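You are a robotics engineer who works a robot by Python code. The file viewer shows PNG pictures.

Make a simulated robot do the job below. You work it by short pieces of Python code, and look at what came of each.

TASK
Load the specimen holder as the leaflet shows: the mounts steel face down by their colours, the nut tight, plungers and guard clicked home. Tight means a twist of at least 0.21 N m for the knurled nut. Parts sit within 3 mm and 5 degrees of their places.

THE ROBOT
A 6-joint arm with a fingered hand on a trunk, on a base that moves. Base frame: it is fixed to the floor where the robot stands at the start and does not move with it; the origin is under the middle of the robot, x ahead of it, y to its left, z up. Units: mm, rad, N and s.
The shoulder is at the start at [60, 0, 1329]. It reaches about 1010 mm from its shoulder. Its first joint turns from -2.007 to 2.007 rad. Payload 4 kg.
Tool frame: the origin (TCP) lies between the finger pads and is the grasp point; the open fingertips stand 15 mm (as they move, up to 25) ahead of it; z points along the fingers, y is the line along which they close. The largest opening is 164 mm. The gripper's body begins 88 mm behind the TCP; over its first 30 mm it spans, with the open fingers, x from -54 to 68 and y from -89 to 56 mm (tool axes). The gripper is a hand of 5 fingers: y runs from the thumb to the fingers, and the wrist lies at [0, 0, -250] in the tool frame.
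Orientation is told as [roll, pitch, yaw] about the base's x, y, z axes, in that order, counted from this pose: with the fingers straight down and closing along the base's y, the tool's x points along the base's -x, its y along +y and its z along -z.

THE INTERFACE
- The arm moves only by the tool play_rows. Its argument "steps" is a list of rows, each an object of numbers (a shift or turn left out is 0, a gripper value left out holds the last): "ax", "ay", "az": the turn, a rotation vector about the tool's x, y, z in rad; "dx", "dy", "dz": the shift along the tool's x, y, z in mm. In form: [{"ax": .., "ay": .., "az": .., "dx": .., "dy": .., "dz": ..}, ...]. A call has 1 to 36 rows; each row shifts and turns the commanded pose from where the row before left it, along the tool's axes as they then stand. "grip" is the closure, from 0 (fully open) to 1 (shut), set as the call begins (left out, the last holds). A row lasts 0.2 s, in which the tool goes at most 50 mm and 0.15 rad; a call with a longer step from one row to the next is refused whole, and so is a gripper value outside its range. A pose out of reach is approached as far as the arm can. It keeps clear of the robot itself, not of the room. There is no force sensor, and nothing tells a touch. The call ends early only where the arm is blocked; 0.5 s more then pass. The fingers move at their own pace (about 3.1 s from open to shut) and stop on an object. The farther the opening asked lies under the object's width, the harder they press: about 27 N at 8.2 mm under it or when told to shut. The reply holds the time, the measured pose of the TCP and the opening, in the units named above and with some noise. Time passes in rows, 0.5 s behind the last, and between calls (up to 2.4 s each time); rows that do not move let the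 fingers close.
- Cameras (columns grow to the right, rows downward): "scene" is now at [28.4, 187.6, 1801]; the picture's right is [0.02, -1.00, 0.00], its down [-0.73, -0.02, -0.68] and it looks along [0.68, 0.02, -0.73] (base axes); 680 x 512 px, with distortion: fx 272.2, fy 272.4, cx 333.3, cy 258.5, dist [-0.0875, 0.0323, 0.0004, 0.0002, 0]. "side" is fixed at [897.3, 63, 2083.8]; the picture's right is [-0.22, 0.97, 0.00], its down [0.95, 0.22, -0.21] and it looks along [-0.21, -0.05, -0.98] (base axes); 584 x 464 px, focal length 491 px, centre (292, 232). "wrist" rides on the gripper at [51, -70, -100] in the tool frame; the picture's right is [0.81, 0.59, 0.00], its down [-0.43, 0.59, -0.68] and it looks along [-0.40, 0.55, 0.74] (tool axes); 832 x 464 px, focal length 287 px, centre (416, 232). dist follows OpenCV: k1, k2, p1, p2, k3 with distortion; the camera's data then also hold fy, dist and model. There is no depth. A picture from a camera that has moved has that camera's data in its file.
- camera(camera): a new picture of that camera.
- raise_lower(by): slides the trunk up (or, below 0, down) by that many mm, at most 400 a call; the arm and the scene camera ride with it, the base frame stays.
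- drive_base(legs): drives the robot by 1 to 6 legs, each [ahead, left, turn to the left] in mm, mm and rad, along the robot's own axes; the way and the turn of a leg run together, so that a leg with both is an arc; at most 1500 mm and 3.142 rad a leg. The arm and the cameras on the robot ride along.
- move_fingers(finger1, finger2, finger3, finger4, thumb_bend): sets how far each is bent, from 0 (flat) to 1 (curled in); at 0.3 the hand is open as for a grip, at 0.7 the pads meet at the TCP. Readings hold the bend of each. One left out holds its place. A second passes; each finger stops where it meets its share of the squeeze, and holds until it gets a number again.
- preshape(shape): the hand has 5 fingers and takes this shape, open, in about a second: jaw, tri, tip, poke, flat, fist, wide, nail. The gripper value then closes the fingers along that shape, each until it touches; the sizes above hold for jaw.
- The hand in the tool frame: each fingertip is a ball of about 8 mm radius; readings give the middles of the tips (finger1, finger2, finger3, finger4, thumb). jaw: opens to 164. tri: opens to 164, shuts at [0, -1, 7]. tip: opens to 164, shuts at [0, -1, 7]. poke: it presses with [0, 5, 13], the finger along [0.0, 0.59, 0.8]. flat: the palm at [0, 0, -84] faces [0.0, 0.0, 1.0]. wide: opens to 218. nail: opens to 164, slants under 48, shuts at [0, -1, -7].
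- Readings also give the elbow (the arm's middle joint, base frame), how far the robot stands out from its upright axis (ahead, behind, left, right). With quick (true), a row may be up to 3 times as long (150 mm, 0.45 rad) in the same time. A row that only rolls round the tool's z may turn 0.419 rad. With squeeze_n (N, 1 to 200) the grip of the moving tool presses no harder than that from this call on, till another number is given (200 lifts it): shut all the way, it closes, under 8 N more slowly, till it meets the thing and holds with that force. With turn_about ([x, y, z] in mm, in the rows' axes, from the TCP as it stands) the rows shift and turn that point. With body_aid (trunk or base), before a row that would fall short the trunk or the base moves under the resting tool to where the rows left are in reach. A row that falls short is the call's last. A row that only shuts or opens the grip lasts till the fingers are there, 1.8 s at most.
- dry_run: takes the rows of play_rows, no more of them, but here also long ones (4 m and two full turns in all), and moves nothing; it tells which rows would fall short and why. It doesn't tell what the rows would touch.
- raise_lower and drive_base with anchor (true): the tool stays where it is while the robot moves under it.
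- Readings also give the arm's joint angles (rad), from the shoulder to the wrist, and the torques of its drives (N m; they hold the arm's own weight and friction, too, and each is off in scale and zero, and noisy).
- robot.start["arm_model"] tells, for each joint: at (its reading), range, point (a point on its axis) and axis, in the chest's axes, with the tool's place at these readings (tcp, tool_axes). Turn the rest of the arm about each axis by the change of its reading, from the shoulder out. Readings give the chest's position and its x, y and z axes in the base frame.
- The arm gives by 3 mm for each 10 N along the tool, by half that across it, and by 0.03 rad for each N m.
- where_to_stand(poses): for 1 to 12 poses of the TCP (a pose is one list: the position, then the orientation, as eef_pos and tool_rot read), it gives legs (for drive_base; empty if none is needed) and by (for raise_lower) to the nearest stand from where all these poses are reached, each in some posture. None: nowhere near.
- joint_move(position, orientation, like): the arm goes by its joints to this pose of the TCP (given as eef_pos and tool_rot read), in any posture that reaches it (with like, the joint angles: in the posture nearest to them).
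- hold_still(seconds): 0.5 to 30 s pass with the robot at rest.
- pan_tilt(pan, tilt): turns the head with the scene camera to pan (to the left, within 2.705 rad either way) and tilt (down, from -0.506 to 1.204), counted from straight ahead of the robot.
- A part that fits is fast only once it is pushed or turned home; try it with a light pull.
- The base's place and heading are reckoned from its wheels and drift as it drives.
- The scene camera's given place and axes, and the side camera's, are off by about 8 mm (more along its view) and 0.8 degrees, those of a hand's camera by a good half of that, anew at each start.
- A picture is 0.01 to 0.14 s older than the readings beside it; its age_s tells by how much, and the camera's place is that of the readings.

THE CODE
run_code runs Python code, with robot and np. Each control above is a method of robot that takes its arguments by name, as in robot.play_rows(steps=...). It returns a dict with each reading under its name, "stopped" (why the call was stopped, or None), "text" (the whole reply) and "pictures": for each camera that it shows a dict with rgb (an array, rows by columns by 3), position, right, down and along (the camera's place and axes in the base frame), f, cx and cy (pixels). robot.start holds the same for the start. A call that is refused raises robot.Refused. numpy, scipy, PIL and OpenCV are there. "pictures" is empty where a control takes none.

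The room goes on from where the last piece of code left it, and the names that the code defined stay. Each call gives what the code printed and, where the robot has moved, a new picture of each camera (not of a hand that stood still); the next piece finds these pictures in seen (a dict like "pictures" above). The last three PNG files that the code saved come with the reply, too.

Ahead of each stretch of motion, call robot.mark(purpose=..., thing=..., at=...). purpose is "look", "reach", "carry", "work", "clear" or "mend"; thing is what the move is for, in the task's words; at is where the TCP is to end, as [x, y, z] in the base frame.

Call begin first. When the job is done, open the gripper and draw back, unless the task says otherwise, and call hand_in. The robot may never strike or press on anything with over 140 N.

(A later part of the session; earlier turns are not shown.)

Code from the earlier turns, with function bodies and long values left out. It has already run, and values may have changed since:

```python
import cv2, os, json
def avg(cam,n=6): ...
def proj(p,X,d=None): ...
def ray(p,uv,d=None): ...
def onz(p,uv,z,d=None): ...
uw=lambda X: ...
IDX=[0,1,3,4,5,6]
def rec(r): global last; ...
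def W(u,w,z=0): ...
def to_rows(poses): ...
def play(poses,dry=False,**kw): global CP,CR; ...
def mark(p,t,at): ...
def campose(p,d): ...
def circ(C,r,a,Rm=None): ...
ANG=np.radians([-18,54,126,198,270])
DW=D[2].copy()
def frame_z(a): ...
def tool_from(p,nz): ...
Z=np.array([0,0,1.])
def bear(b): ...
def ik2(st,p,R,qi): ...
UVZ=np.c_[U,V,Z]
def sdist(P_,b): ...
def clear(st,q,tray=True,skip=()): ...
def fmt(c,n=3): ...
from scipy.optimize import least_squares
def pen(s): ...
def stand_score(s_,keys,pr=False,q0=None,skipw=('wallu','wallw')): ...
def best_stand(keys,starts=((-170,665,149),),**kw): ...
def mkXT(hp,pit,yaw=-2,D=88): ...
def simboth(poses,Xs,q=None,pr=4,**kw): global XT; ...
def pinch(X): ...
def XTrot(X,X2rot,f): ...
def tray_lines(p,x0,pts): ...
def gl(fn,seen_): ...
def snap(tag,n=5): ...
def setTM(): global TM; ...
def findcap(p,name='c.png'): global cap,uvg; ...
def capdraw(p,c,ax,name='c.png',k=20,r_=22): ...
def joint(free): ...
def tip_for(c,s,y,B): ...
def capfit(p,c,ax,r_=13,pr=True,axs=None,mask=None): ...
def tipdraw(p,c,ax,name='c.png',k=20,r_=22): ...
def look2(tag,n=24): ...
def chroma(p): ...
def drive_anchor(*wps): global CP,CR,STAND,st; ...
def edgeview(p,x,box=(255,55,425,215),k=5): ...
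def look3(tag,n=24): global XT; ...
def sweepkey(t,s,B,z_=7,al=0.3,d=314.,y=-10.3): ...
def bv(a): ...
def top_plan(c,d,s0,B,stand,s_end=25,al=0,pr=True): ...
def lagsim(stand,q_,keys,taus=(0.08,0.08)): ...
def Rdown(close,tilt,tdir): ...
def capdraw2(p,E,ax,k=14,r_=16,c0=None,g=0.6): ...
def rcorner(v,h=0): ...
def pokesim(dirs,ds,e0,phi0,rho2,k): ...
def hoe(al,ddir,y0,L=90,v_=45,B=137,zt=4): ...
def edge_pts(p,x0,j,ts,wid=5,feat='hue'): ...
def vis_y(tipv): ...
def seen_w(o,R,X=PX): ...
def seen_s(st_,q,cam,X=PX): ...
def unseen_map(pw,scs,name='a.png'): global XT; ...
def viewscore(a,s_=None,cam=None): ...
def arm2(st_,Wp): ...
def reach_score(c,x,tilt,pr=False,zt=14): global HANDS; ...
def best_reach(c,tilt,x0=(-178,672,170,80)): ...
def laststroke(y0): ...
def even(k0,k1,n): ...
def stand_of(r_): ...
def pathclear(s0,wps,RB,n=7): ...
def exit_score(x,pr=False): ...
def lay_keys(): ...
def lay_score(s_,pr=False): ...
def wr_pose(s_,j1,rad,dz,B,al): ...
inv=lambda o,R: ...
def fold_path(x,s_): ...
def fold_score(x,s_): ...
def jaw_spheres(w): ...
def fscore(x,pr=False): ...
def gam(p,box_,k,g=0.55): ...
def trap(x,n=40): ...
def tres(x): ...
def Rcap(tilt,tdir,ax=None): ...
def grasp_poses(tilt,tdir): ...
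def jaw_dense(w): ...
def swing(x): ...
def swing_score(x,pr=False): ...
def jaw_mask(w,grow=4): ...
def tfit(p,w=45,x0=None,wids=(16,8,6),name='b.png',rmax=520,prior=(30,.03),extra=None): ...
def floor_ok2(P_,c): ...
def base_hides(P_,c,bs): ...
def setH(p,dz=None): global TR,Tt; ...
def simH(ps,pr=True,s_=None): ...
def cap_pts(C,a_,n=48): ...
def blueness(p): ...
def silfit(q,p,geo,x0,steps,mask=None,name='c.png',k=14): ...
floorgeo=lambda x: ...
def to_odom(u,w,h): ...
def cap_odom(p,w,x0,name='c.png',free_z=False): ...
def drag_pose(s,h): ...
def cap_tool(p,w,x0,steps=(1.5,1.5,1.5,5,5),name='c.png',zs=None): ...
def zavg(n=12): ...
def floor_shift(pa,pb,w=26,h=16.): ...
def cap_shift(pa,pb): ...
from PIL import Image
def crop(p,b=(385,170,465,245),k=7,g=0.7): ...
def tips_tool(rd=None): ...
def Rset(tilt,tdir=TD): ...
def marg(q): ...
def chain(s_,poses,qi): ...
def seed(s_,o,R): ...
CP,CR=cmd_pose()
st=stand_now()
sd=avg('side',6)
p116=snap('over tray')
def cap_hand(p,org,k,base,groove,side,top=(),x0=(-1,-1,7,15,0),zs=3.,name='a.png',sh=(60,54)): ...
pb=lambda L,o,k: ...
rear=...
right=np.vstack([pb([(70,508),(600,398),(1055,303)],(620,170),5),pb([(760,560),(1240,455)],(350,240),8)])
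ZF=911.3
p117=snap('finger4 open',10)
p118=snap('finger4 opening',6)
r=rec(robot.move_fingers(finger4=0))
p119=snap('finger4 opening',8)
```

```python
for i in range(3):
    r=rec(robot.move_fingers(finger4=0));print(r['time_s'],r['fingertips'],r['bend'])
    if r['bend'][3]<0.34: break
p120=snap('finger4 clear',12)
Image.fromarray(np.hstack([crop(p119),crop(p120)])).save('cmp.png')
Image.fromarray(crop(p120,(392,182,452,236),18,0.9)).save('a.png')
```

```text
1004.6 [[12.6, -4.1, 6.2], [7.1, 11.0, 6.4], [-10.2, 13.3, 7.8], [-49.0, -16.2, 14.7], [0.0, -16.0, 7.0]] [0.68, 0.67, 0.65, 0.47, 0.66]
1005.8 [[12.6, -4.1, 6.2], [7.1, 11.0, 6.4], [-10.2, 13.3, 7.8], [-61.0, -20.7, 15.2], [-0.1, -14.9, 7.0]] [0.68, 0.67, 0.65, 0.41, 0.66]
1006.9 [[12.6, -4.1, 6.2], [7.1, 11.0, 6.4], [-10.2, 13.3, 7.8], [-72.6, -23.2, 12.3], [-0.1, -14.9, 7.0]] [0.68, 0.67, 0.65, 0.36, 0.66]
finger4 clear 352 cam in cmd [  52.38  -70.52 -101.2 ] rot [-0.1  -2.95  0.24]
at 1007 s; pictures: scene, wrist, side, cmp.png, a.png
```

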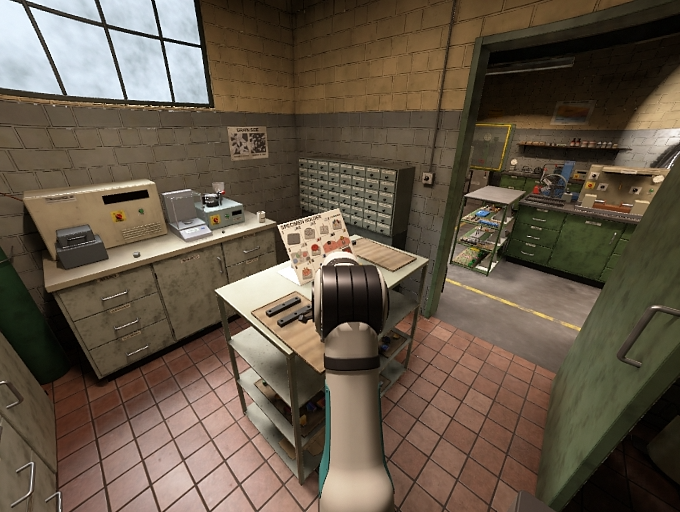

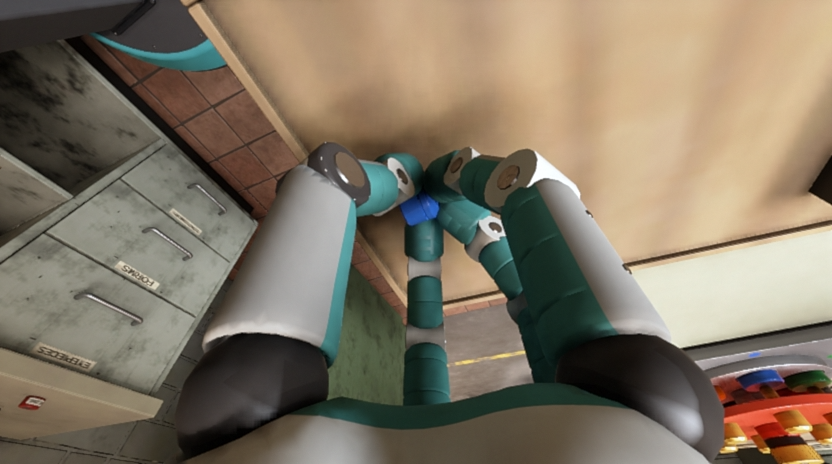

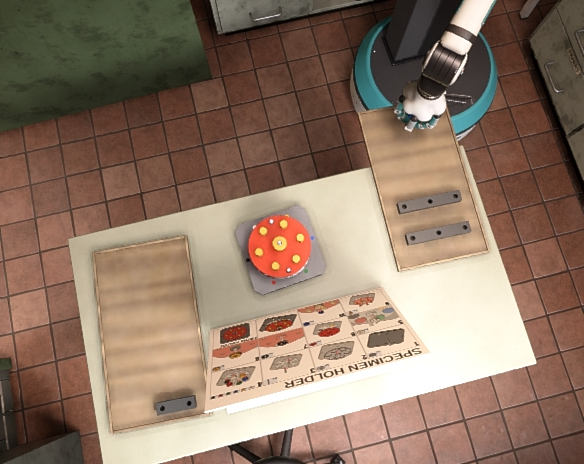

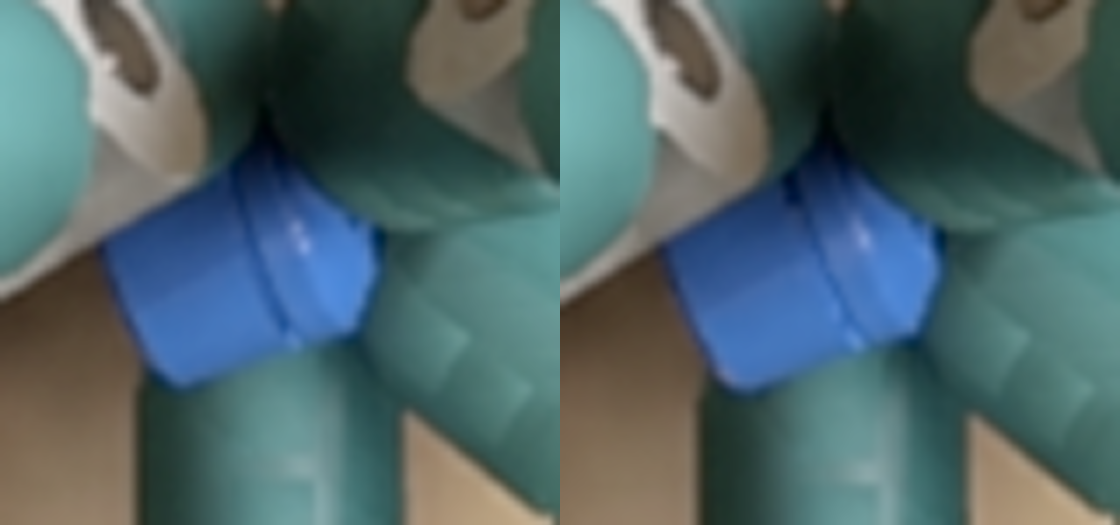

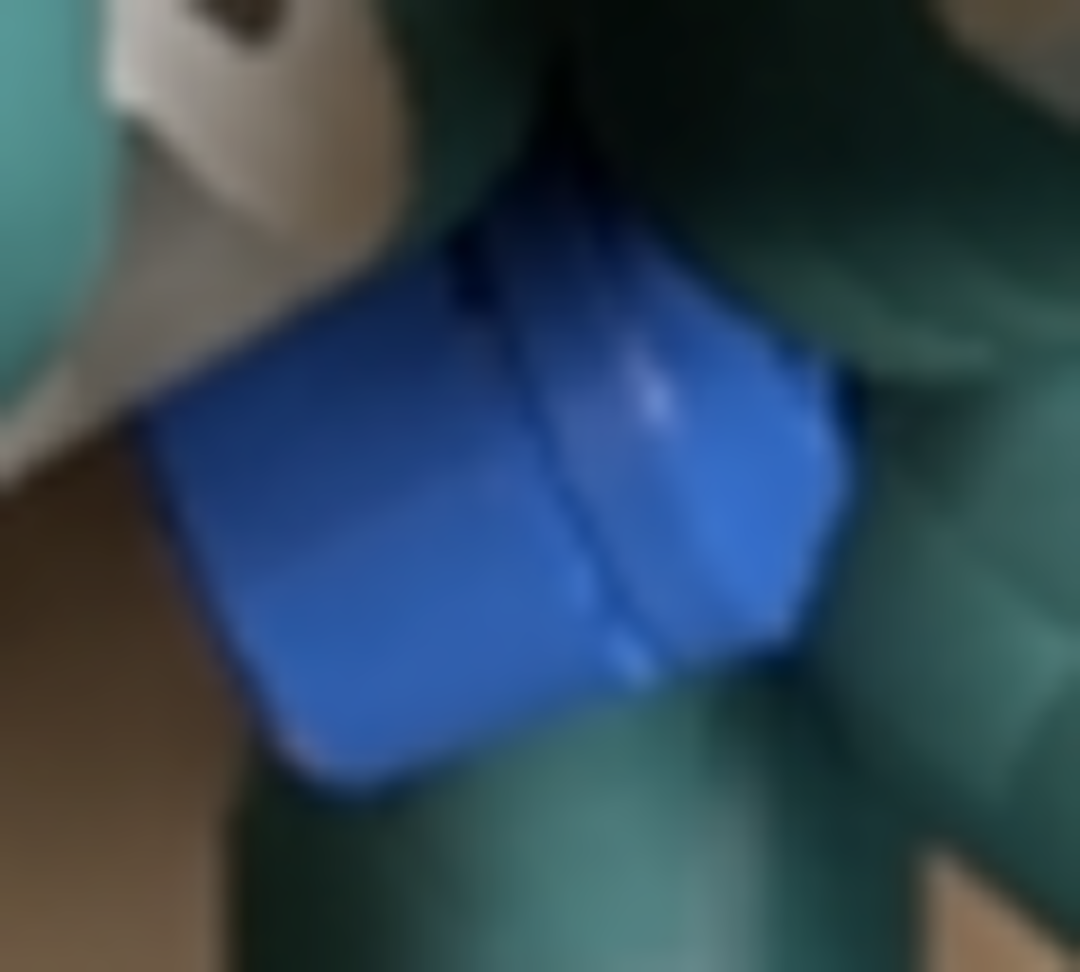

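```python
A_=dict(base=[(138,425),(168,510),(205,605),(250,700),(300,770)],groove=[(462,260),(505,345),(545,450),(595,560),(645,640)],side=[(400,785),(520,735),(640,690),(770,655)],top=[(852,470),(835,390)])
for zs in (30,0.01): XC,CC,AXC=cap_hand(p120,(392,182),18,zs=zs,x0=(-1,-1,6,15,0),**A_)
def finger_from_tip(t):
    "three links from the base to the read tip; joint angles in the ratio seen for this hand"
    r_=np.hypot(t[0],t[1]);e=np.array(t[:2])/r_
    def pl(x):
        a=[x[0],x[0]-x[1],x[0]-1.7*x[1]];P=[np.array([46,-92.])]
        for L,b in zip((53,33.5,22.5),a): P.append(P[-1]+L*np.array([np.sin(b),np.cos(b)]))
        return np.array(P)
    x=least_squares(lambda x:pl(x)[-1]-[r_,t[2]],[0.2,0.3],bounds=([-1,0],[1,1.5])).x;return pl(x)
def hand_now(tips):
    S=[[0,0,-118,40],[0,0,-140,45],[0,0,-180,42],[0,0,-215,45],[51,-70,-105,22],[30,-45,-135,22]];N=['palm']*4+['cam']*2
    for k,(a,t) in enumerate(zip(ANG,tips)):
        pl=finger_from_tip(t);S.append([38*np.cos(a),38*np.sin(a),-102,20]);N.append('palm')
        for j,(ra,rb) in enumerate(((13,12),(11,10),(9.5,8))):
            for f in (0.25,0.5,0.75,1): p_=pl[j]+(pl[j+1]-pl[j])*f;S.append([p_[0]*np.cos(a),p_[0]*np.sin(a),p_[1],ra+(rb-ra)*f]);N.append('f%d.%d'%(k+1,j))
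    return np.array(S,float),np.array(N)
EU=339.;TB_={'slab':(np.array([EU,-36,903.3]),np.array([760,189,ZF])),'lip':(np.array([EU,-36,903.3]),np.array([EU+5,189,ZF+5]))}
def tclear(o,R,HN):
    S,N=HN;Q=(o+S[:,:3]@R.T)@UVZ;out={}
    for k,b in TB_.items():
        d=sdist(Q,b)-S[:,3]
        for n in set(N):
            m=d[N==n].min();key=n[:2] if n[0]=='f' else n
            if m<out.get(key,(1e9,))[0]: out[key]=(round(float(m),1),n+k)
    return out
def cap_low(o,R): 
    ax=R@AXC;C=o+R@CC;return circ(C-7.45*ax,8.95,np.linspace(0,6.28,60),frame_z(ax))[:,2].min()-ZF,np.degrees(np.arcsin(ax[2]))
HN=hand_now(last['fingertips']);TD=-1.
def Rs_(t): return Rdown(TD+180+XC[3]+180-90,t,TD)
def at_cap(u_,w_,z_,t): R=Rs_(t);return W(u_,w_,z_)-R@CC,R
print(uw(CP+CR@CC))
for t,u_,z_ in ((0,393,939),(10,388,938),(20,384,937),(35,383,936),(50,383,935),(70,383,933),(70,383,926),(75,383,926),(65,383,926)):
    o,R=at_cap(u_,85,z_,t);print(t,z_,np.round(cap_low(o,R),1),{k:v[0] for k,v in sorted(tclear(o,R,HN).items())})
```

```text
[ 0.9 -6.3  1.2 13.9  4.1] rms 0.33
[-1.8 -3.   6.  13.5  6.7] rms 0.63
[389.55  87.47 940.  ]
0 939 [19.7 -6.7] {np.str_('cam'): 116.7, 'f1': 19.5, 'f2': 19.3, 'f3': 17.9, 'f4': 17.5, 'f5': 18.7, np.str_('palm'): 111.4}
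10 938 [17.3  3.3] {np.str_('cam'): 120.2, 'f1': 20.9, 'f2': 20.5, 'f3': 16.2, 'f4': 14.5, 'f5': 17.5, np.str_('palm'): 102.0}
20 937 [15.3 13.3] {np.str_('cam'): 120.1, 'f1': 22.2, 'f2': 21.5, 'f3': 14.6, 'f4': 13.9, 'f5': 16.4, np.str_('palm'): 92.9}
35 936 [13.3 28.3] {np.str_('cam'): 109.2, 'f1': 24.4, 'f2': 23.5, 'f3': 12.9, 'f4': 9.4, 'f5': 15.3, np.str_('palm'): 79.6}
50 935 [12.1 43.3] {np.str_('cam'): 96.6, 'f1': 26.1, 'f2': 24.9, 'f3': 11.5, 'f4': 7.8, 'f5': 14.2, np.str_('palm'): 66.6}
70 933 [11.  63.3] {np.str_('cam'): 77.8, 'f1': 26.5, 'f2': 25.2, 'f3': 5.6, 'f4': 12.4, 'f5': 12.0, np.str_('palm'): 52.5}
70 926 [ 4.  63.3] {np.str_('cam'): 71.7, 'f1': 19.5, 'f2': 18.2, 'f3': -1.4, 'f4': 17.9, 'f5': 5.0, np.str_('palm'): 50.0}
75 926 [ 4.5 68.3] {np.str_('cam'): 67.9, 'f1': 19.9, 'f2': 18.5, 'f3': -4.9, 'f4': 19.3, 'f5': 1.4, np.str_('palm'): 47.2}
65 926 [ 3.7 58.3] {np.str_('cam'): 75.6, 'f1': 19.0, 'f2': 17.7, 'f3': 1.9, 'f4': 16.3, 'f5': 5.3, np.str_('palm'): 52.6}
at 1007 s; pictures: a.png
```

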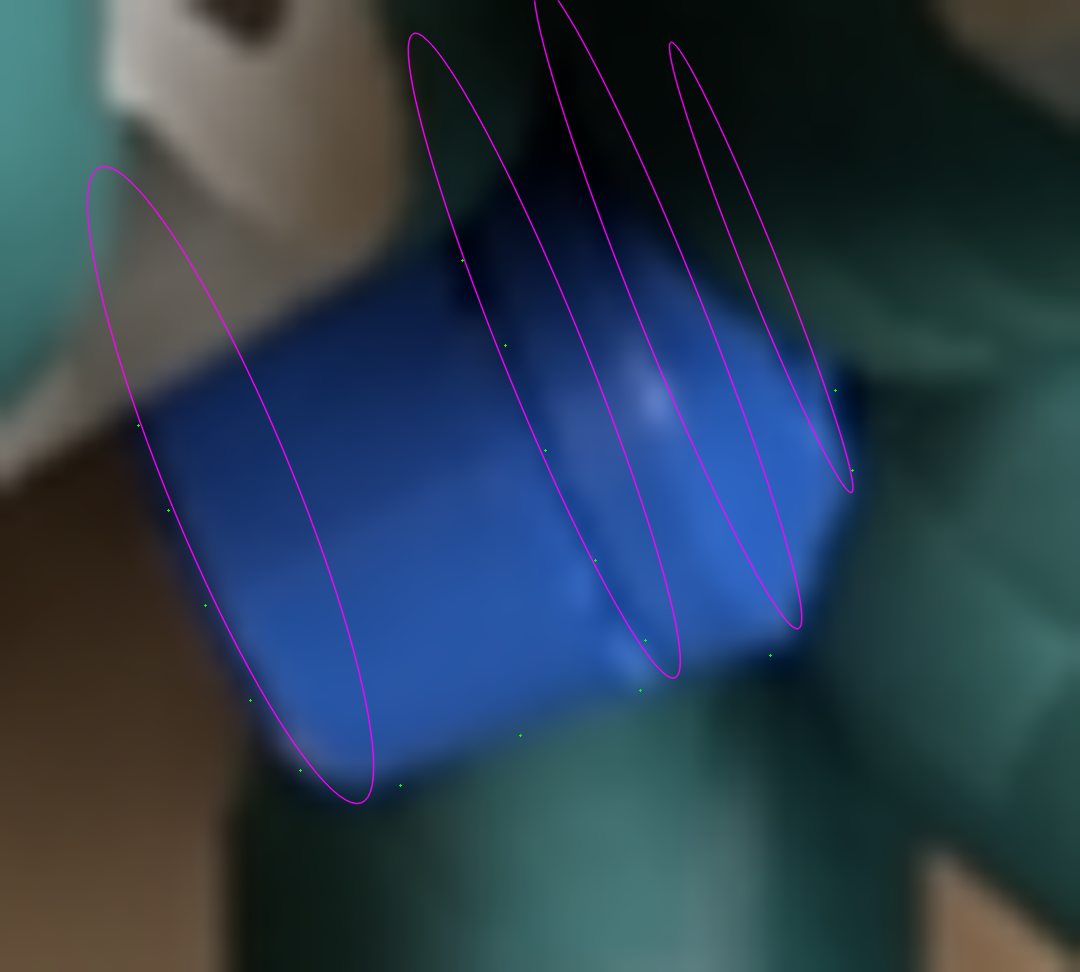

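```python
def Rs_(t,low=200.): return Rdown(TD+180+low-90,t,TD)
def at_cap(u_,w_,z_,t,low=200.): R=Rs_(t,low);return W(u_,w_,z_)-R@CC,R
def opened(tips,d):
    T=np.array(tips,float)
    for k in (0,1,2,4): T[k,:2]*=1+d/np.hypot(*T[k,:2]);T[k,2]+=0.35*d
    return T
HO=hand_now(opened(last['fingertips'],6))
for low in (198,201):
  for t in (60,64,68):
    for u_ in (375,390):
        o,R=at_cap(u_,85,925.5,t,low);c0=tclear(o,R,HN);c1=tclear(o,R,HO);print(low,t,u_,np.round(cap_low(o,R),1),[(c0[k],c1[k][0]) for k in('f3','f5','f4')])
```

```text
198 60 375 [ 2.9 53.1] [((3.1, 'f3.2slab'), 0.4), ((4.0, 'f5.2slab'), 1.3), ((21.0, 'f4.1slab'), 21.0)]
198 60 390 [ 2.9 53.1] [((3.1, 'f3.2slab'), 0.4), ((4.0, 'f5.2slab'), 1.3), ((10.2, 'f4.1lip'), 10.2)]
198 64 375 [ 3.1 57. ] [((3.0, 'f3.1lip'), 0.5), ((3.6, 'f5.1lip'), 1.4), ((21.6, 'f4.1lip'), 21.6)]
198 64 390 [ 3.1 57. ] [((3.1, 'f3.2slab'), 0.5), ((4.0, 'f5.2slab'), 1.4), ((11.6, 'f4.0lip'), 11.6)]
198 68 375 [ 3.3 61. ] [((1.1, 'f3.1lip'), -0.1), ((1.4, 'f5.1lip'), 0.2), ((22.5, 'f4.1slab'), 22.5)]
198 68 390 [ 3.3 61. ] [((2.9, 'f3.1slab'), 0.6), ((3.4, 'f5.1slab'), 1.5), ((12.6, 'f4.0lip'), 12.6)]
201 60 375 [ 2.8 52.6] [((3.9, 'f3.2slab'), 1.5), ((3.4, 'f5.2slab'), 0.5), ((20.9, 'f4.1lip'), 20.9)]
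201 60 390 [ 2.8 52.6] [((3.9, 'f3.2slab'), 1.5), ((3.4, 'f5.2slab'), 0.5), ((10.0, 'f4.1slab'), 10.0)]
201 64 375 [ 3.1 56.5] [((3.9, 'f3.2slab'), 1.6), ((2.0, 'f5.1lip'), 0.5), ((21.4, 'f4.1lip'), 21.4)]
201 64 390 [ 3.1 56.5] [((3.9, 'f3.2slab'), 1.6), ((3.3, 'f5.1slab'), 0.5), ((11.5, 'f4.0lip'), 11.5)]
201 68 375 [ 3.3 60.4] [((3.0, 'f3.1lip'), 1.8), ((-0.2, 'f5.1lip'), -1.6), ((22.4, 'f4.1lip'), 22.4)]
201 68 390 [ 3.3 60.4] [((4.0, 'f3.2slab'), 1.8), ((1.4, 'f5.0lip'), 0.2), ((12.4, 'f4.0slab'), 12.4)]
at 1007 s; pictures: none, as the robot has not moved
```

```python
def tilt_path(n=13,T=67.):
    out=[]
    for s in (1-np.cos(np.linspace(0,np.pi,n+1)[1:]))/2*0.6+np.linspace(0,1,n+1)[1:]*0.4:
        u_=389.5-1.5*s-11*np.sin(np.pi*s)**0.8;out.append(at_cap(u_,87.5,940-7*s,T*s,199.))
    return out
ps=tilt_path()
for o,R in ps: print(uw(o).round(1),np.round(cap_low(o,R),1),min(tclear(o,R,HN).values()))
rows=to_rows(ps);print(np.round([[np.linalg.norm([r_[k] for k in('ax','ay','az')]) for r_ in rows]],2))
q=np.array(last['joint angles'])
for o,R in ps:
    q,e=ik2(st,o,R,q);print(np.degrees(q[IDX]).round(),fmt([c for c in clear(st,q,False) if c[1] not in('hand','base')]))
print(robot.dry_run(steps=rows)['text'].split('fingertips')[0])
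```

```text
[389.7  85.2 945.8] [20. -4.] (18.5, 'f3.2slab')
[387.1  85.2 945.6] [19.1 -0.3] (18.0, 'f3.2slab')
[384.3  85.2 945.2] [18.   4.5] (17.3, 'f3.2slab')
[381.5  85.2 944.7] [16.8 10.2] (16.5, 'f3.2slab')
[379.   85.2 944.1] [15.6 16.5] (15.7, 'f3.2slab')
[377.2  85.2 943.4] [14.4 23.2] (14.9, 'f3.2slab')
[376.2  85.3 942.5] [13.4 30.1] (13.8, 'f4.2lip')
[376.2  85.3 941.6] [12.5 36.8] (12.2, 'f4.2lip')
[377.   85.3 940.6] [11.8 43.1] (10.4, 'f4.1lip')
[378.4  85.3 939.7] [11.4 48.7] (9.3, 'f4.1lip')
[380.   85.3 938.9] [11.1 53.5] (8.9, 'f4.1slab')
[381.7  85.3 938.2] [10.9 57.2] (8.6, 'f4.1slab')
[383.5  85.3 937.8] [10.8 59.8] (8.3, 'f4.1slab')
[[0.08 0.07 0.08 0.1  0.11 0.12 0.12 0.12 0.11 0.1  0.08 0.07 0.05]]
[47. 29. 91.  2. 58. 28.] wrist-tray 223 fore-tray 239 wrist-table 252
[48. 27. 94.  5. 54. 25.] wrist-tray 222 fore-tray 238 wrist-table 258
[50. 25. 98. 10. 49. 20.] wrist-tray 218 fore-tray 234 wrist-table 264
[ 52.  23. 103.  18.  44.  12.] wrist-tray 212 fore-tray 228 wrist-table 272
[ 54.  21. 107.  28.  40.   2.] wrist-tray 205 fore-tray 221 wrist-table 279
[ 57.  20. 111.  41.  37. -12.] wrist-tray 198 fore-tray 214 wrist-table 286
[ 59.  20. 114.  56.  36. -27.] wrist-tray 191 fore-tray 207 wrist-table 292
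[ 62.  20. 117.  70.  38. -42.] wrist-tray 184 fore-tray 200 wrist-table 296
[ 64.  22. 119.  82.  41. -55.] wrist-tray 177 fore-tray 193 wrist-table 298
[ 65.  23. 121.  90.  46. -64.] wrist-tray 170 fore-tray 186 wrist-table 299
[ 66.  25. 122.  96.  50. -71.] wrist-tray 164 fore-tray 180 wrist-table 298
[ 67.  27. 122. 100.  54. -75.] wrist-tray 159 fore-tray 175 wrist-table 297
[ 67.  29. 122. 102.  57. -78.] wrist-tray 155 fore-tray 171 wrist-table 296
every row is in reach
at 1007 s; pictures: scene, wrist, side
```

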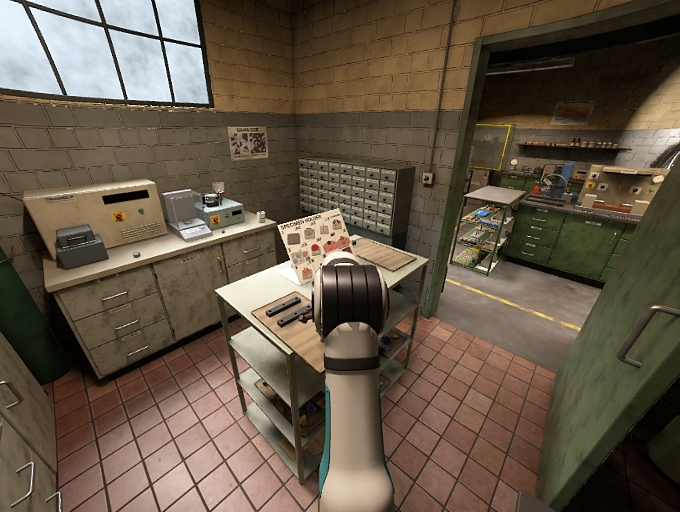

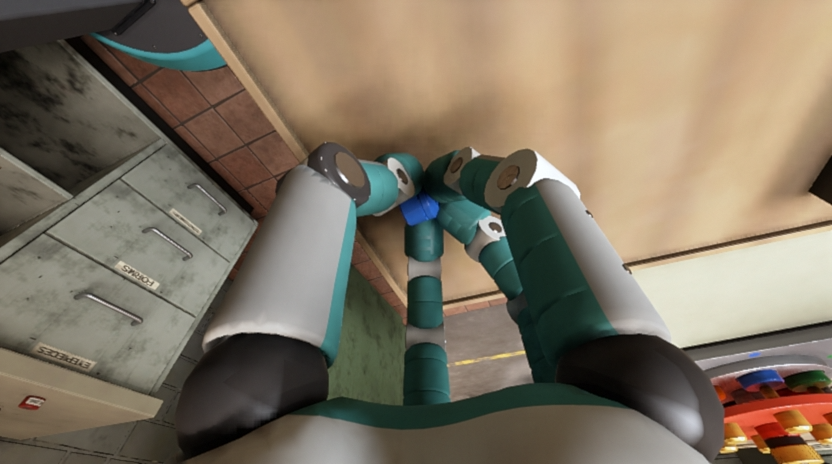

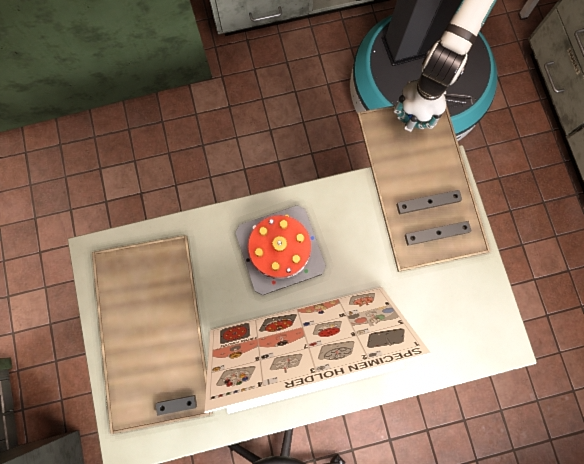

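```python
def tilt_path(n=15,T=67.):
    out=[]
    for s in (1-np.cos(np.linspace(0,np.pi,n+1)[1:]))/2*0.6+np.linspace(0,1,n+1)[1:]*0.4:
        u_=389.5-4.5*s-12*np.sin(np.pi*s)**0.8;out.append(at_cap(u_,87.5,940-7*s,T*s,199.))
    return out
ps=tilt_path();assert min(min(tclear(o,R,HN).values())[0] for o,R in ps)>8
mark('carry','guard cap',ps[-1][0])
r=play(ps);print(r['fingertips'],r['bend'],r['joint torques'],np.degrees(r['joint angles']).round(),r['chest position'])
p121=snap('tilted',12)
Image.fromarray(np.hstack([crop(p120),crop(p121)])).save('cmp.png')
Image.fromarray(cv2.resize(p121['rgb'][120:320,300:540],None,fx=5,fy=5,interpolation=cv2.INTER_CUBIC)).save('a.png')
```

```text
t 1010.9 cmd [300.86 248.02 937.77] err [0.64 0.38 0.03] rot err mrad [-3.18  2.56  1.82] w 1.5
[[12.6, -4.1, 6.2], [8.0, 10.8, 6.7], [-10.2, 13.3, 7.8], [-73.4, -24.0, 12.5], [-0.1, -14.9, 7.0]] [0.68, 0.67, 0.65, 0.36, 0.66] [1.0, -18.27, 0.61, -7.52, 0.66, 1.05, 0.13] [ 67.  28.   0. 123. 102.  57. -78.] [-303.4, 375.8, 1077.2]
tilted 353 cam in cmd [ 52.87 -69.93 -98.98] rot [ 3.01 -5.02 -0.06]
at 1011 s; pictures: scene, wrist, side, cmp.png, a.png
```

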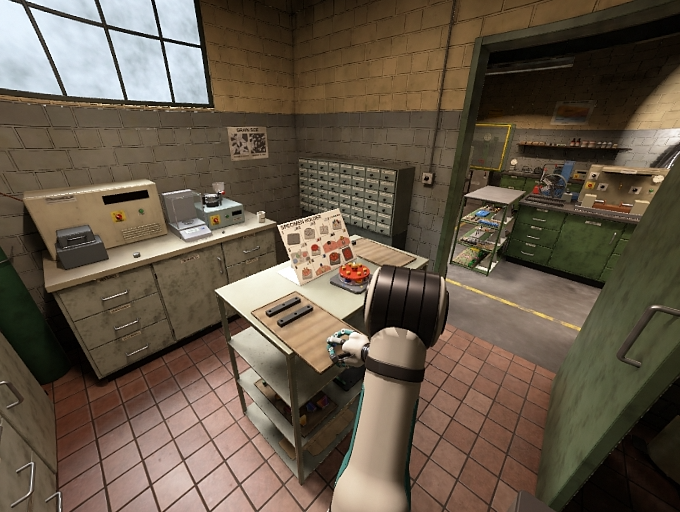

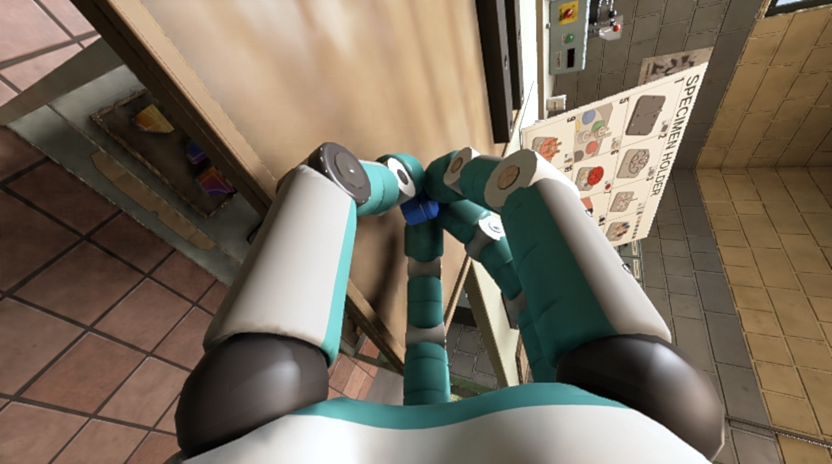

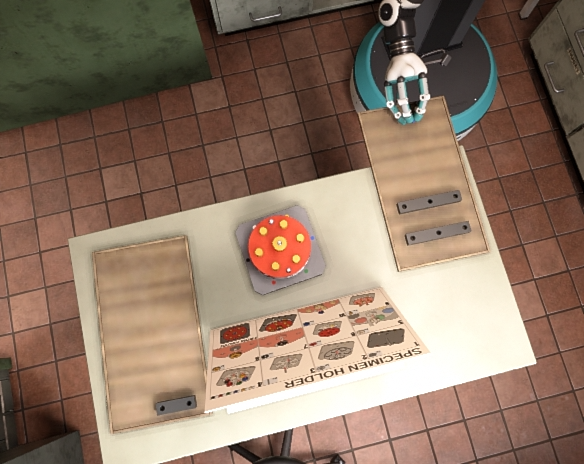

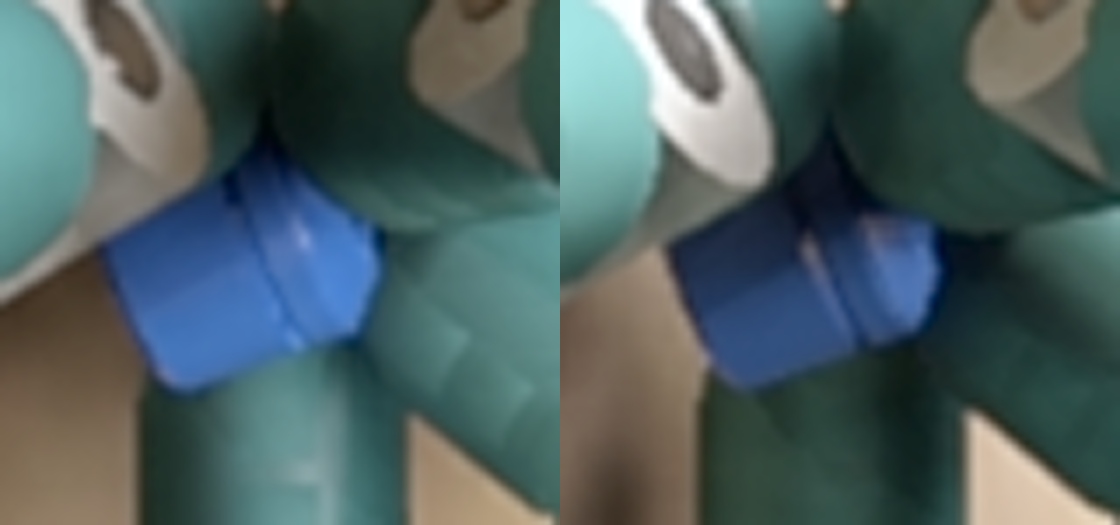

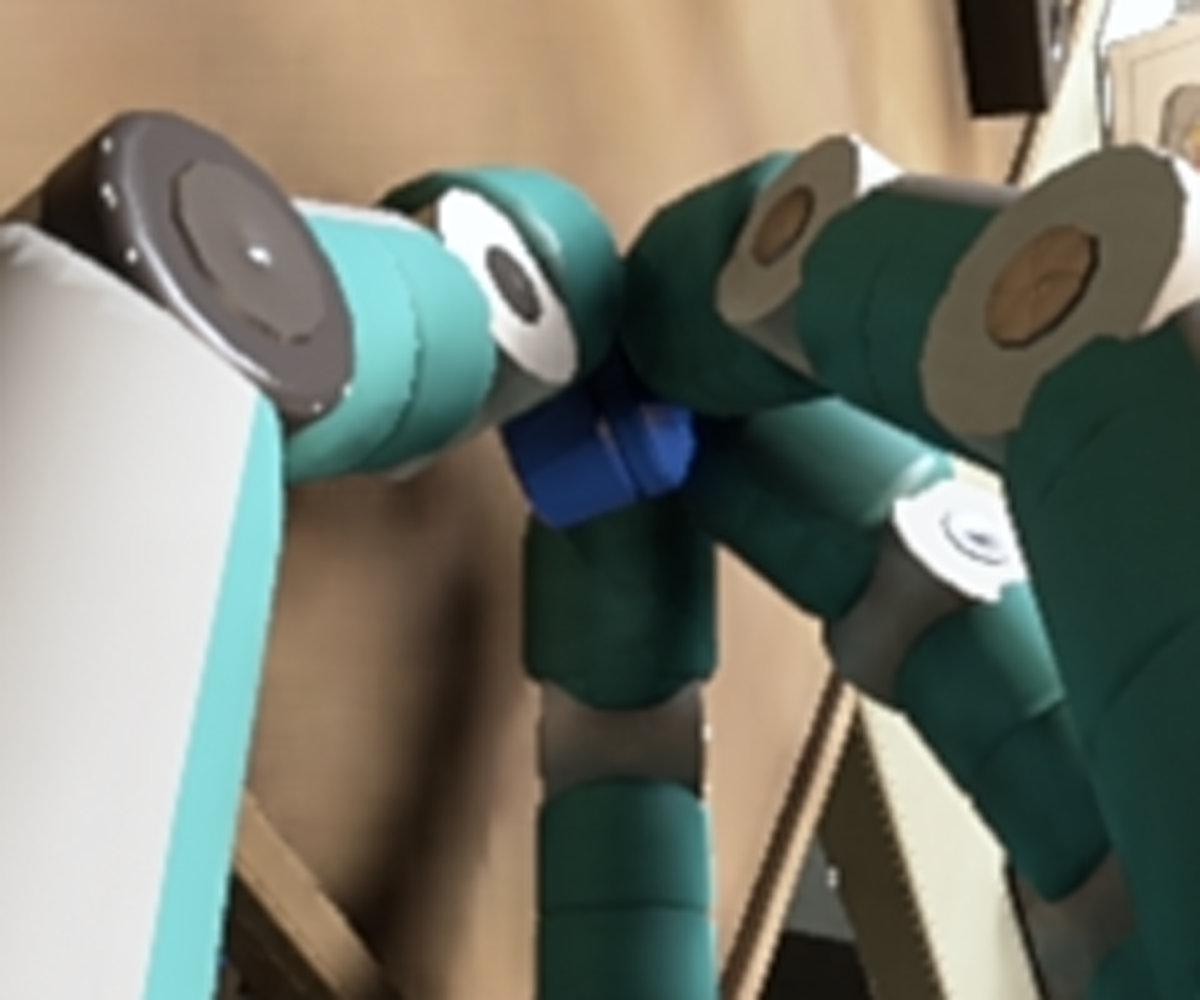

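```python
def up(p,b,k,name,g=0.8): Image.fromarray(crop(p,b,k,g)).save(name)
up(p121,(60,0,300,220),5,'a.png');up(p121,(335,225,500,385),7,'b.png');up(p121,(465,0,560,160),7,'c.png')
for z_ in (914,916.3,919):
    A=np.array([onz(p116,u_,z_,DW) for u_ in rear]);B=np.array([onz(p116,u_,z_,DW) for u_ in right])
    print(z_,((proj(p121,A[:5],DW)-[60,0])*5).round().tolist(),((proj(p121,np.vstack([A[5:],B]),DW)-[335,225])*7).round().tolist())
```

```text
914 [[-13.0, -105.0], [450.0, 450.0], [642.0, 657.0], [922.0, 984.0], [1108.0, 1197.0]] [[320.0, 875.0], [470.0, 1056.0], [562.0, 1164.0], [1024.0, -8.0], [1115.0, -273.0], [1170.0, -435.0], [704.0, 917.0], [840.0, 511.0]]
916.3 [[60.0, -123.0], [503.0, 428.0], [688.0, 634.0], [957.0, 962.0], [1138.0, 1175.0]] [[342.0, 851.0], [489.0, 1035.0], [578.0, 1144.0], [1034.0, -17.0], [1123.0, -280.0], [1177.0, -442.0], [718.0, 900.0], [852.0, 498.0]]
919 [[146.0, -145.0], [566.0, 401.0], [742.0, 606.0], [1000.0, 935.0], [1173.0, 1149.0]] [[369.0, 823.0], [512.0, 1009.0], [598.0, 1120.0], [1045.0, -29.0], [1132.0, -290.0], [1186.0, -450.0], [735.0, 880.0], [866.0, 482.0]]
at 1011 s; pictures: a.png, b.png, c.png
```

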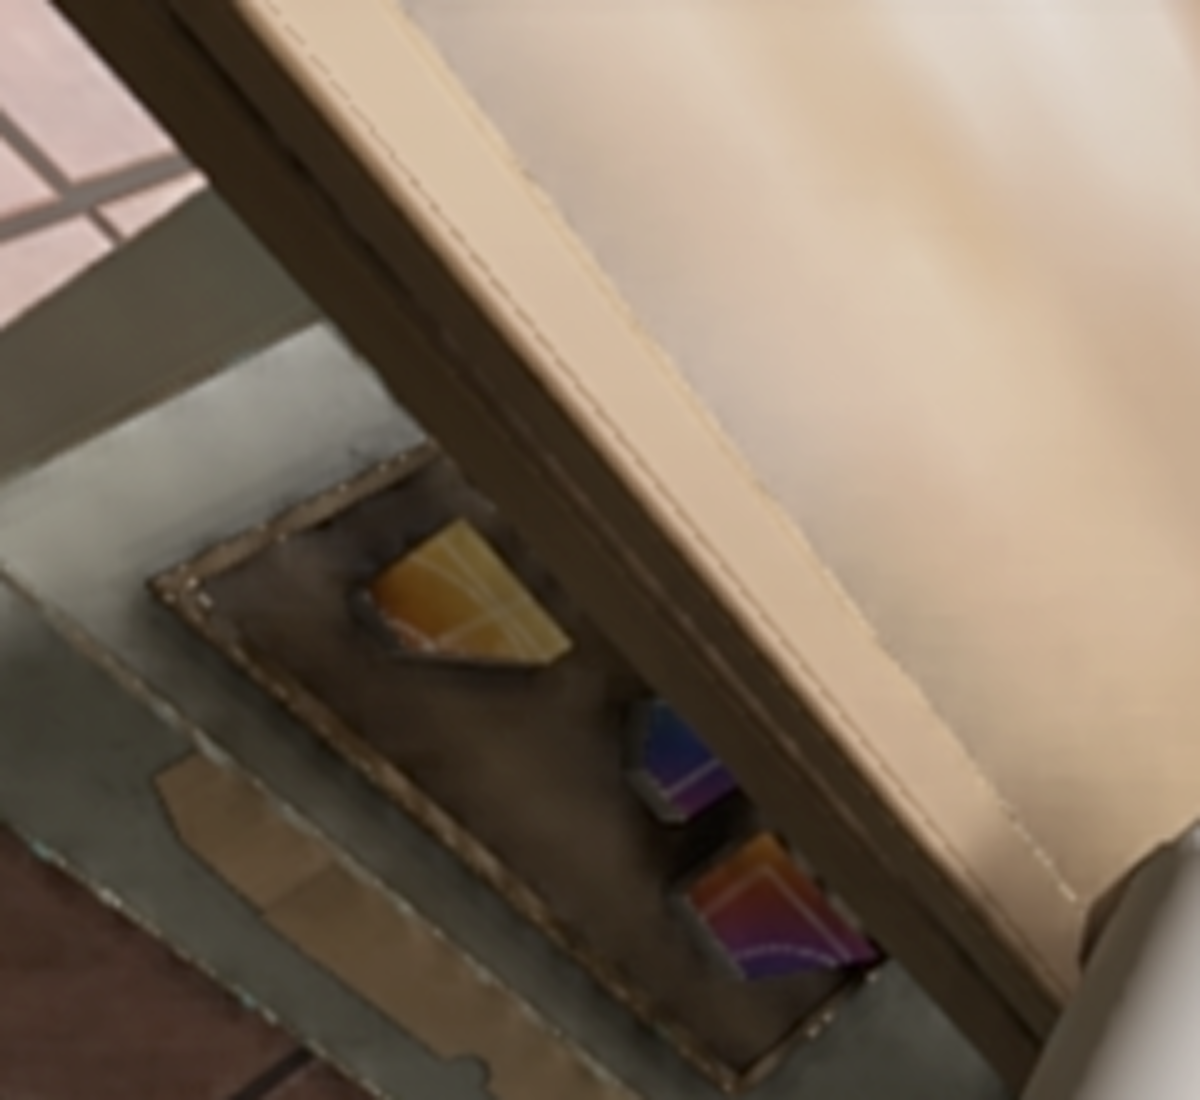

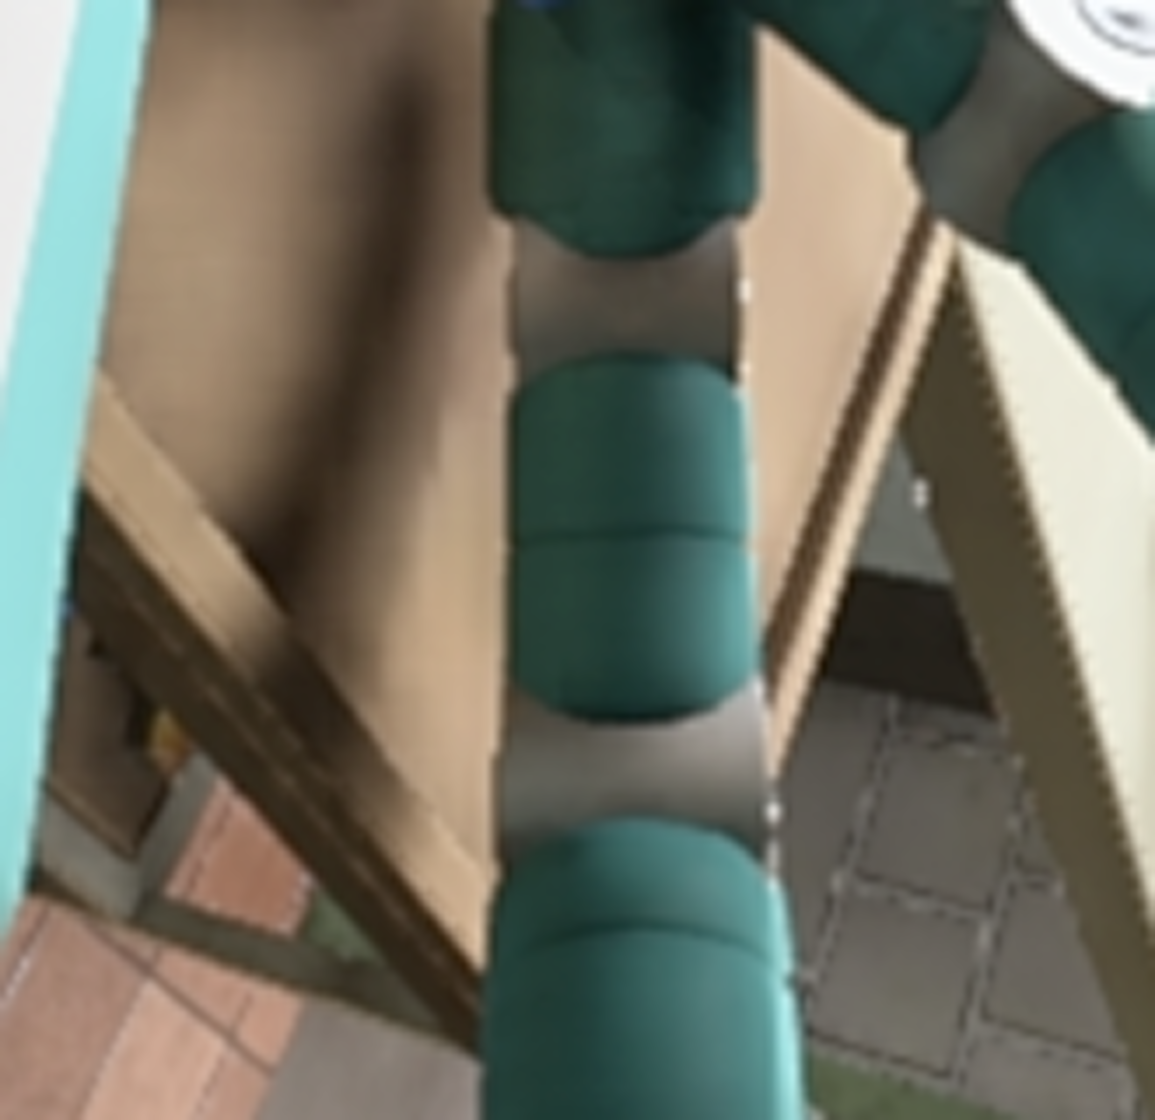

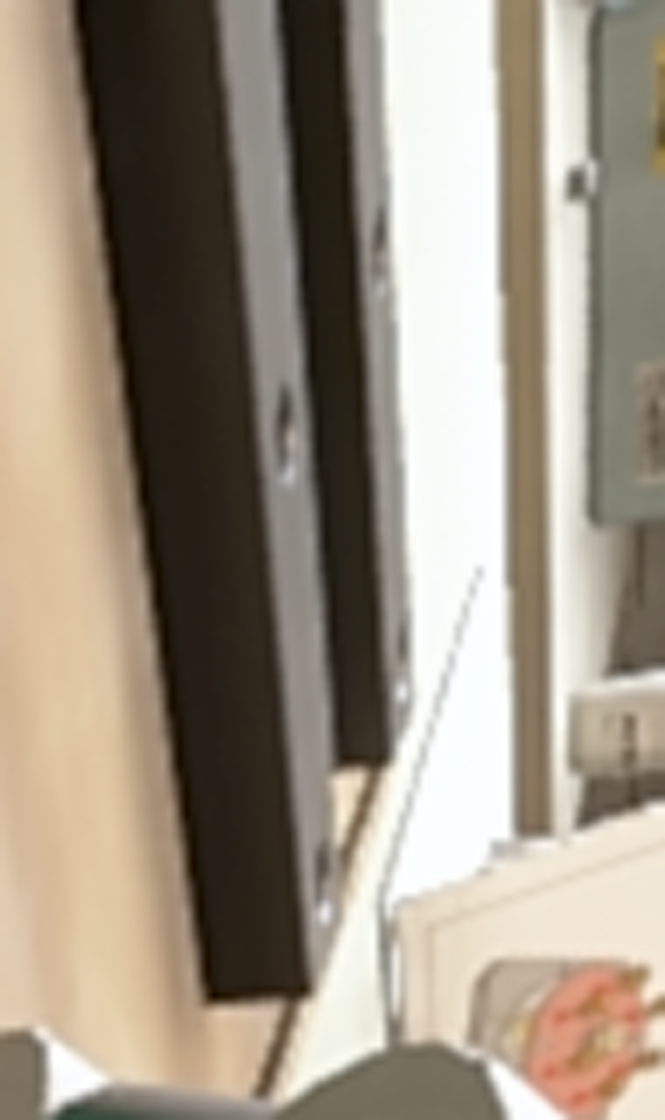

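```python
L={'top':[(232,0),(420,225),(590,428),(800,690),(1055,1005)],'seam':[(170,0),(545,455),(795,745),(1040,1035)],'bottom':[(48,0),(210,185),(410,415),(710,745),(1000,1075)]}
for z_ in (914,916,918,920):
    A=np.array([onz(p116,u_,z_,DW) for u_ in rear]);m=A.mean(0);dv=np.linalg.svd(A-m)[2][0];n=np.cross(dv,Z);out={}
    for k,v in L.items():
        zs=[]
        for uv in pb(v,(60,0),5):
            c,d=ray(p121,uv,DW);zs.append((c+d*((m-c)@n)/(d@n))[2])
        out[k]=np.round(zs,1).tolist()
    print(z_,uw(m).round(1),out)
print('camera',uw(campose(p121,DW)[0]),'tool',uw(tool_from(p121,np.zeros(6))[0]),uw(CP),uw(np.array(last['eef_pos'])))
sd2=avg('side',6);print(np.abs(sd2['rgb'][180:275,385:495].astype(float)-sd['rgb'][180:275,385:495]).mean())
Image.fromarray(np.hstack([cv2.resize(s_['rgb'][60:280,350:500],None,fx=4,fy=4,interpolation=cv2.INTER_CUBIC) for s_ in(sd,sd2)])).save('a.png')
```

```text
914 [336.1  94.7 914. ] {'top': [923.9, 924.2, 924.6, 924.4, 924.4], 'seam': [920.4, 920.0, 920.5, 920.7], 'bottom': [913.0, 912.9, 912.7, 913.4, 913.4]}
916 [337.4  95.8 916. ] {'top': [921.5, 921.8, 922.2, 922.0, 922.0], 'seam': [917.9, 917.4, 918.0, 918.2], 'bottom': [910.2, 910.1, 909.9, 910.6, 910.6]}
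918 [338.7  96.8 918. ] {'top': [919.1, 919.4, 919.8, 919.6, 919.6], 'seam': [915.3, 914.9, 915.5, 915.7], 'bottom': [907.4, 907.4, 907.1, 907.9, 907.9]}
920 [339.9  97.9 920. ] {'top': [916.7, 917.0, 917.4, 917.2, 917.2], 'seam': [912.8, 912.4, 912.9, 913.2], 'bottom': [904.7, 904.6, 904.3, 905.1, 905.1]}
camera [299.27 168.21 997.45] tool [383.46  86.36 939.19] [380.47  85.31 937.77] [381.21  85.35 937.8 ]
0.4133971291866029
at 1011 s; pictures: a.png
```

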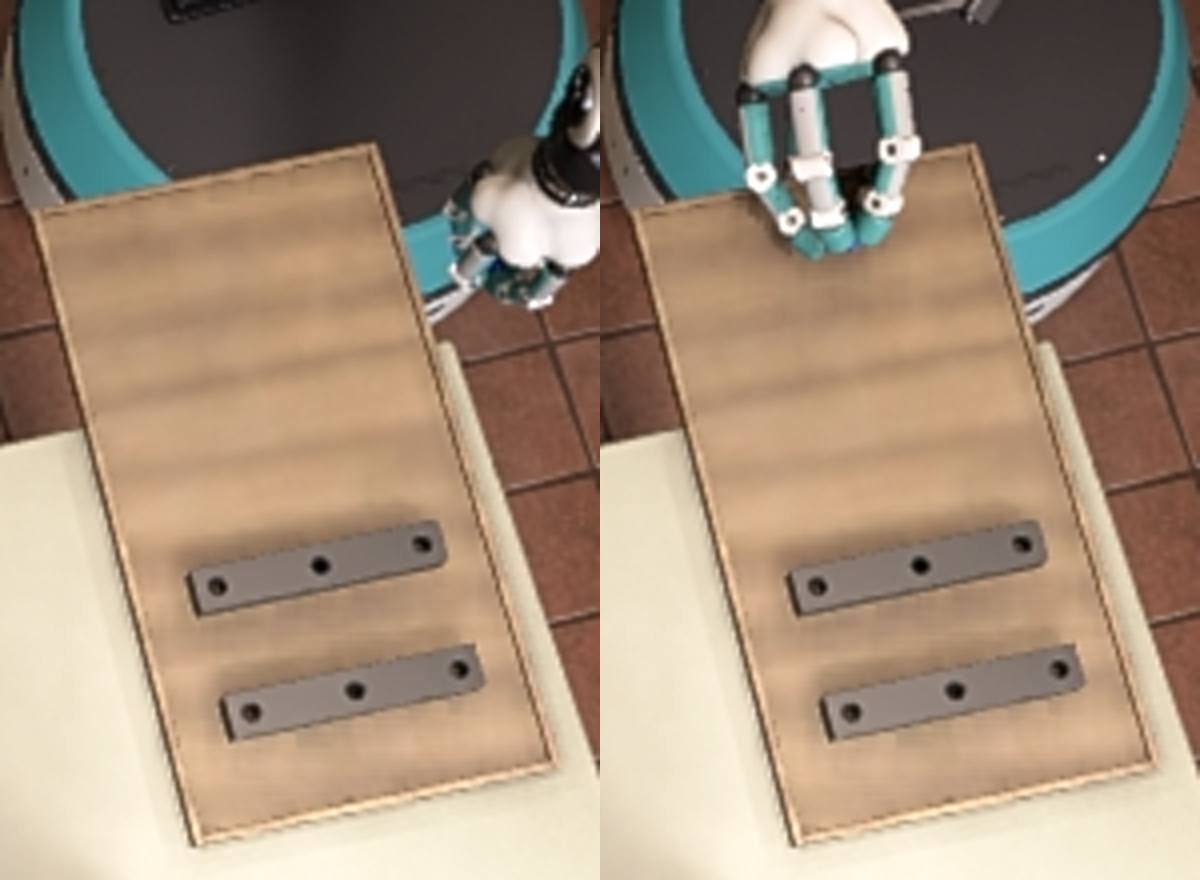

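```python
ZF=913.1;EU=336.5;TB_={'slab':(np.array([EU,-36,ZF-8]),np.array([760,189,ZF])),'lip':(np.array([EU,-36,ZF-8]),np.array([EU+6,189,ZF+5]))}
t=CP+2*bear(TD)-[0,0,6.5];HN=hand_now(last['fingertips']);print(np.round(cap_low(t,CR),1),tclear(t,CR,HN))
mark('carry','guard cap',t)
r=play([(CP+(t-CP)*f,CR) for f in (0.45,0.85,1)]);print(r['fingertips'],r['joint torques'])
p122=snap('cap at tray floor',12);print(uw(tool_from(p122,np.zeros(6))[0]))
Image.fromarray(np.hstack([crop(p121),crop(p122)])).save('cmp.png')
up(p122,(335,150,500,385),5,'a.png')
```

```text
[ 2.5 59.8] {'f1': (17.5, 'f1.2slab'), 'f4': (9.2, 'f4.0lip'), 'f2': (17.7, 'f2.2slab'), 'f5': (2.5, 'f5.1slab'), np.str_('cam'): (65.0, 'camlip'), np.str_('palm'): (45.3, 'palmlip'), 'f3': (2.6, 'f3.2slab')}
t 1011.7 cmd [302.66 248.89 931.27] err [-0.46  0.21  0.13] rot err mrad [-0.41  1.4  -2.18] w 1.5
[[12.6, -4.1, 6.2], [8.0, 10.8, 6.7], [-10.2, 13.3, 7.8], [-73.4, -24.0, 12.5], [-0.1, -14.9, 7.0]] [1.64, -18.04, 0.76, -7.21, 0.64, 1.25, 0.01]
cap at tray floor 354 cam in cmd [  52.5   -70.   -101.14] rot [ 0.86 -4.56  1.45]
[383.21  86.17 933.23]
at 1012 s; pictures: scene, wrist, side, cmp.png, a.png
```

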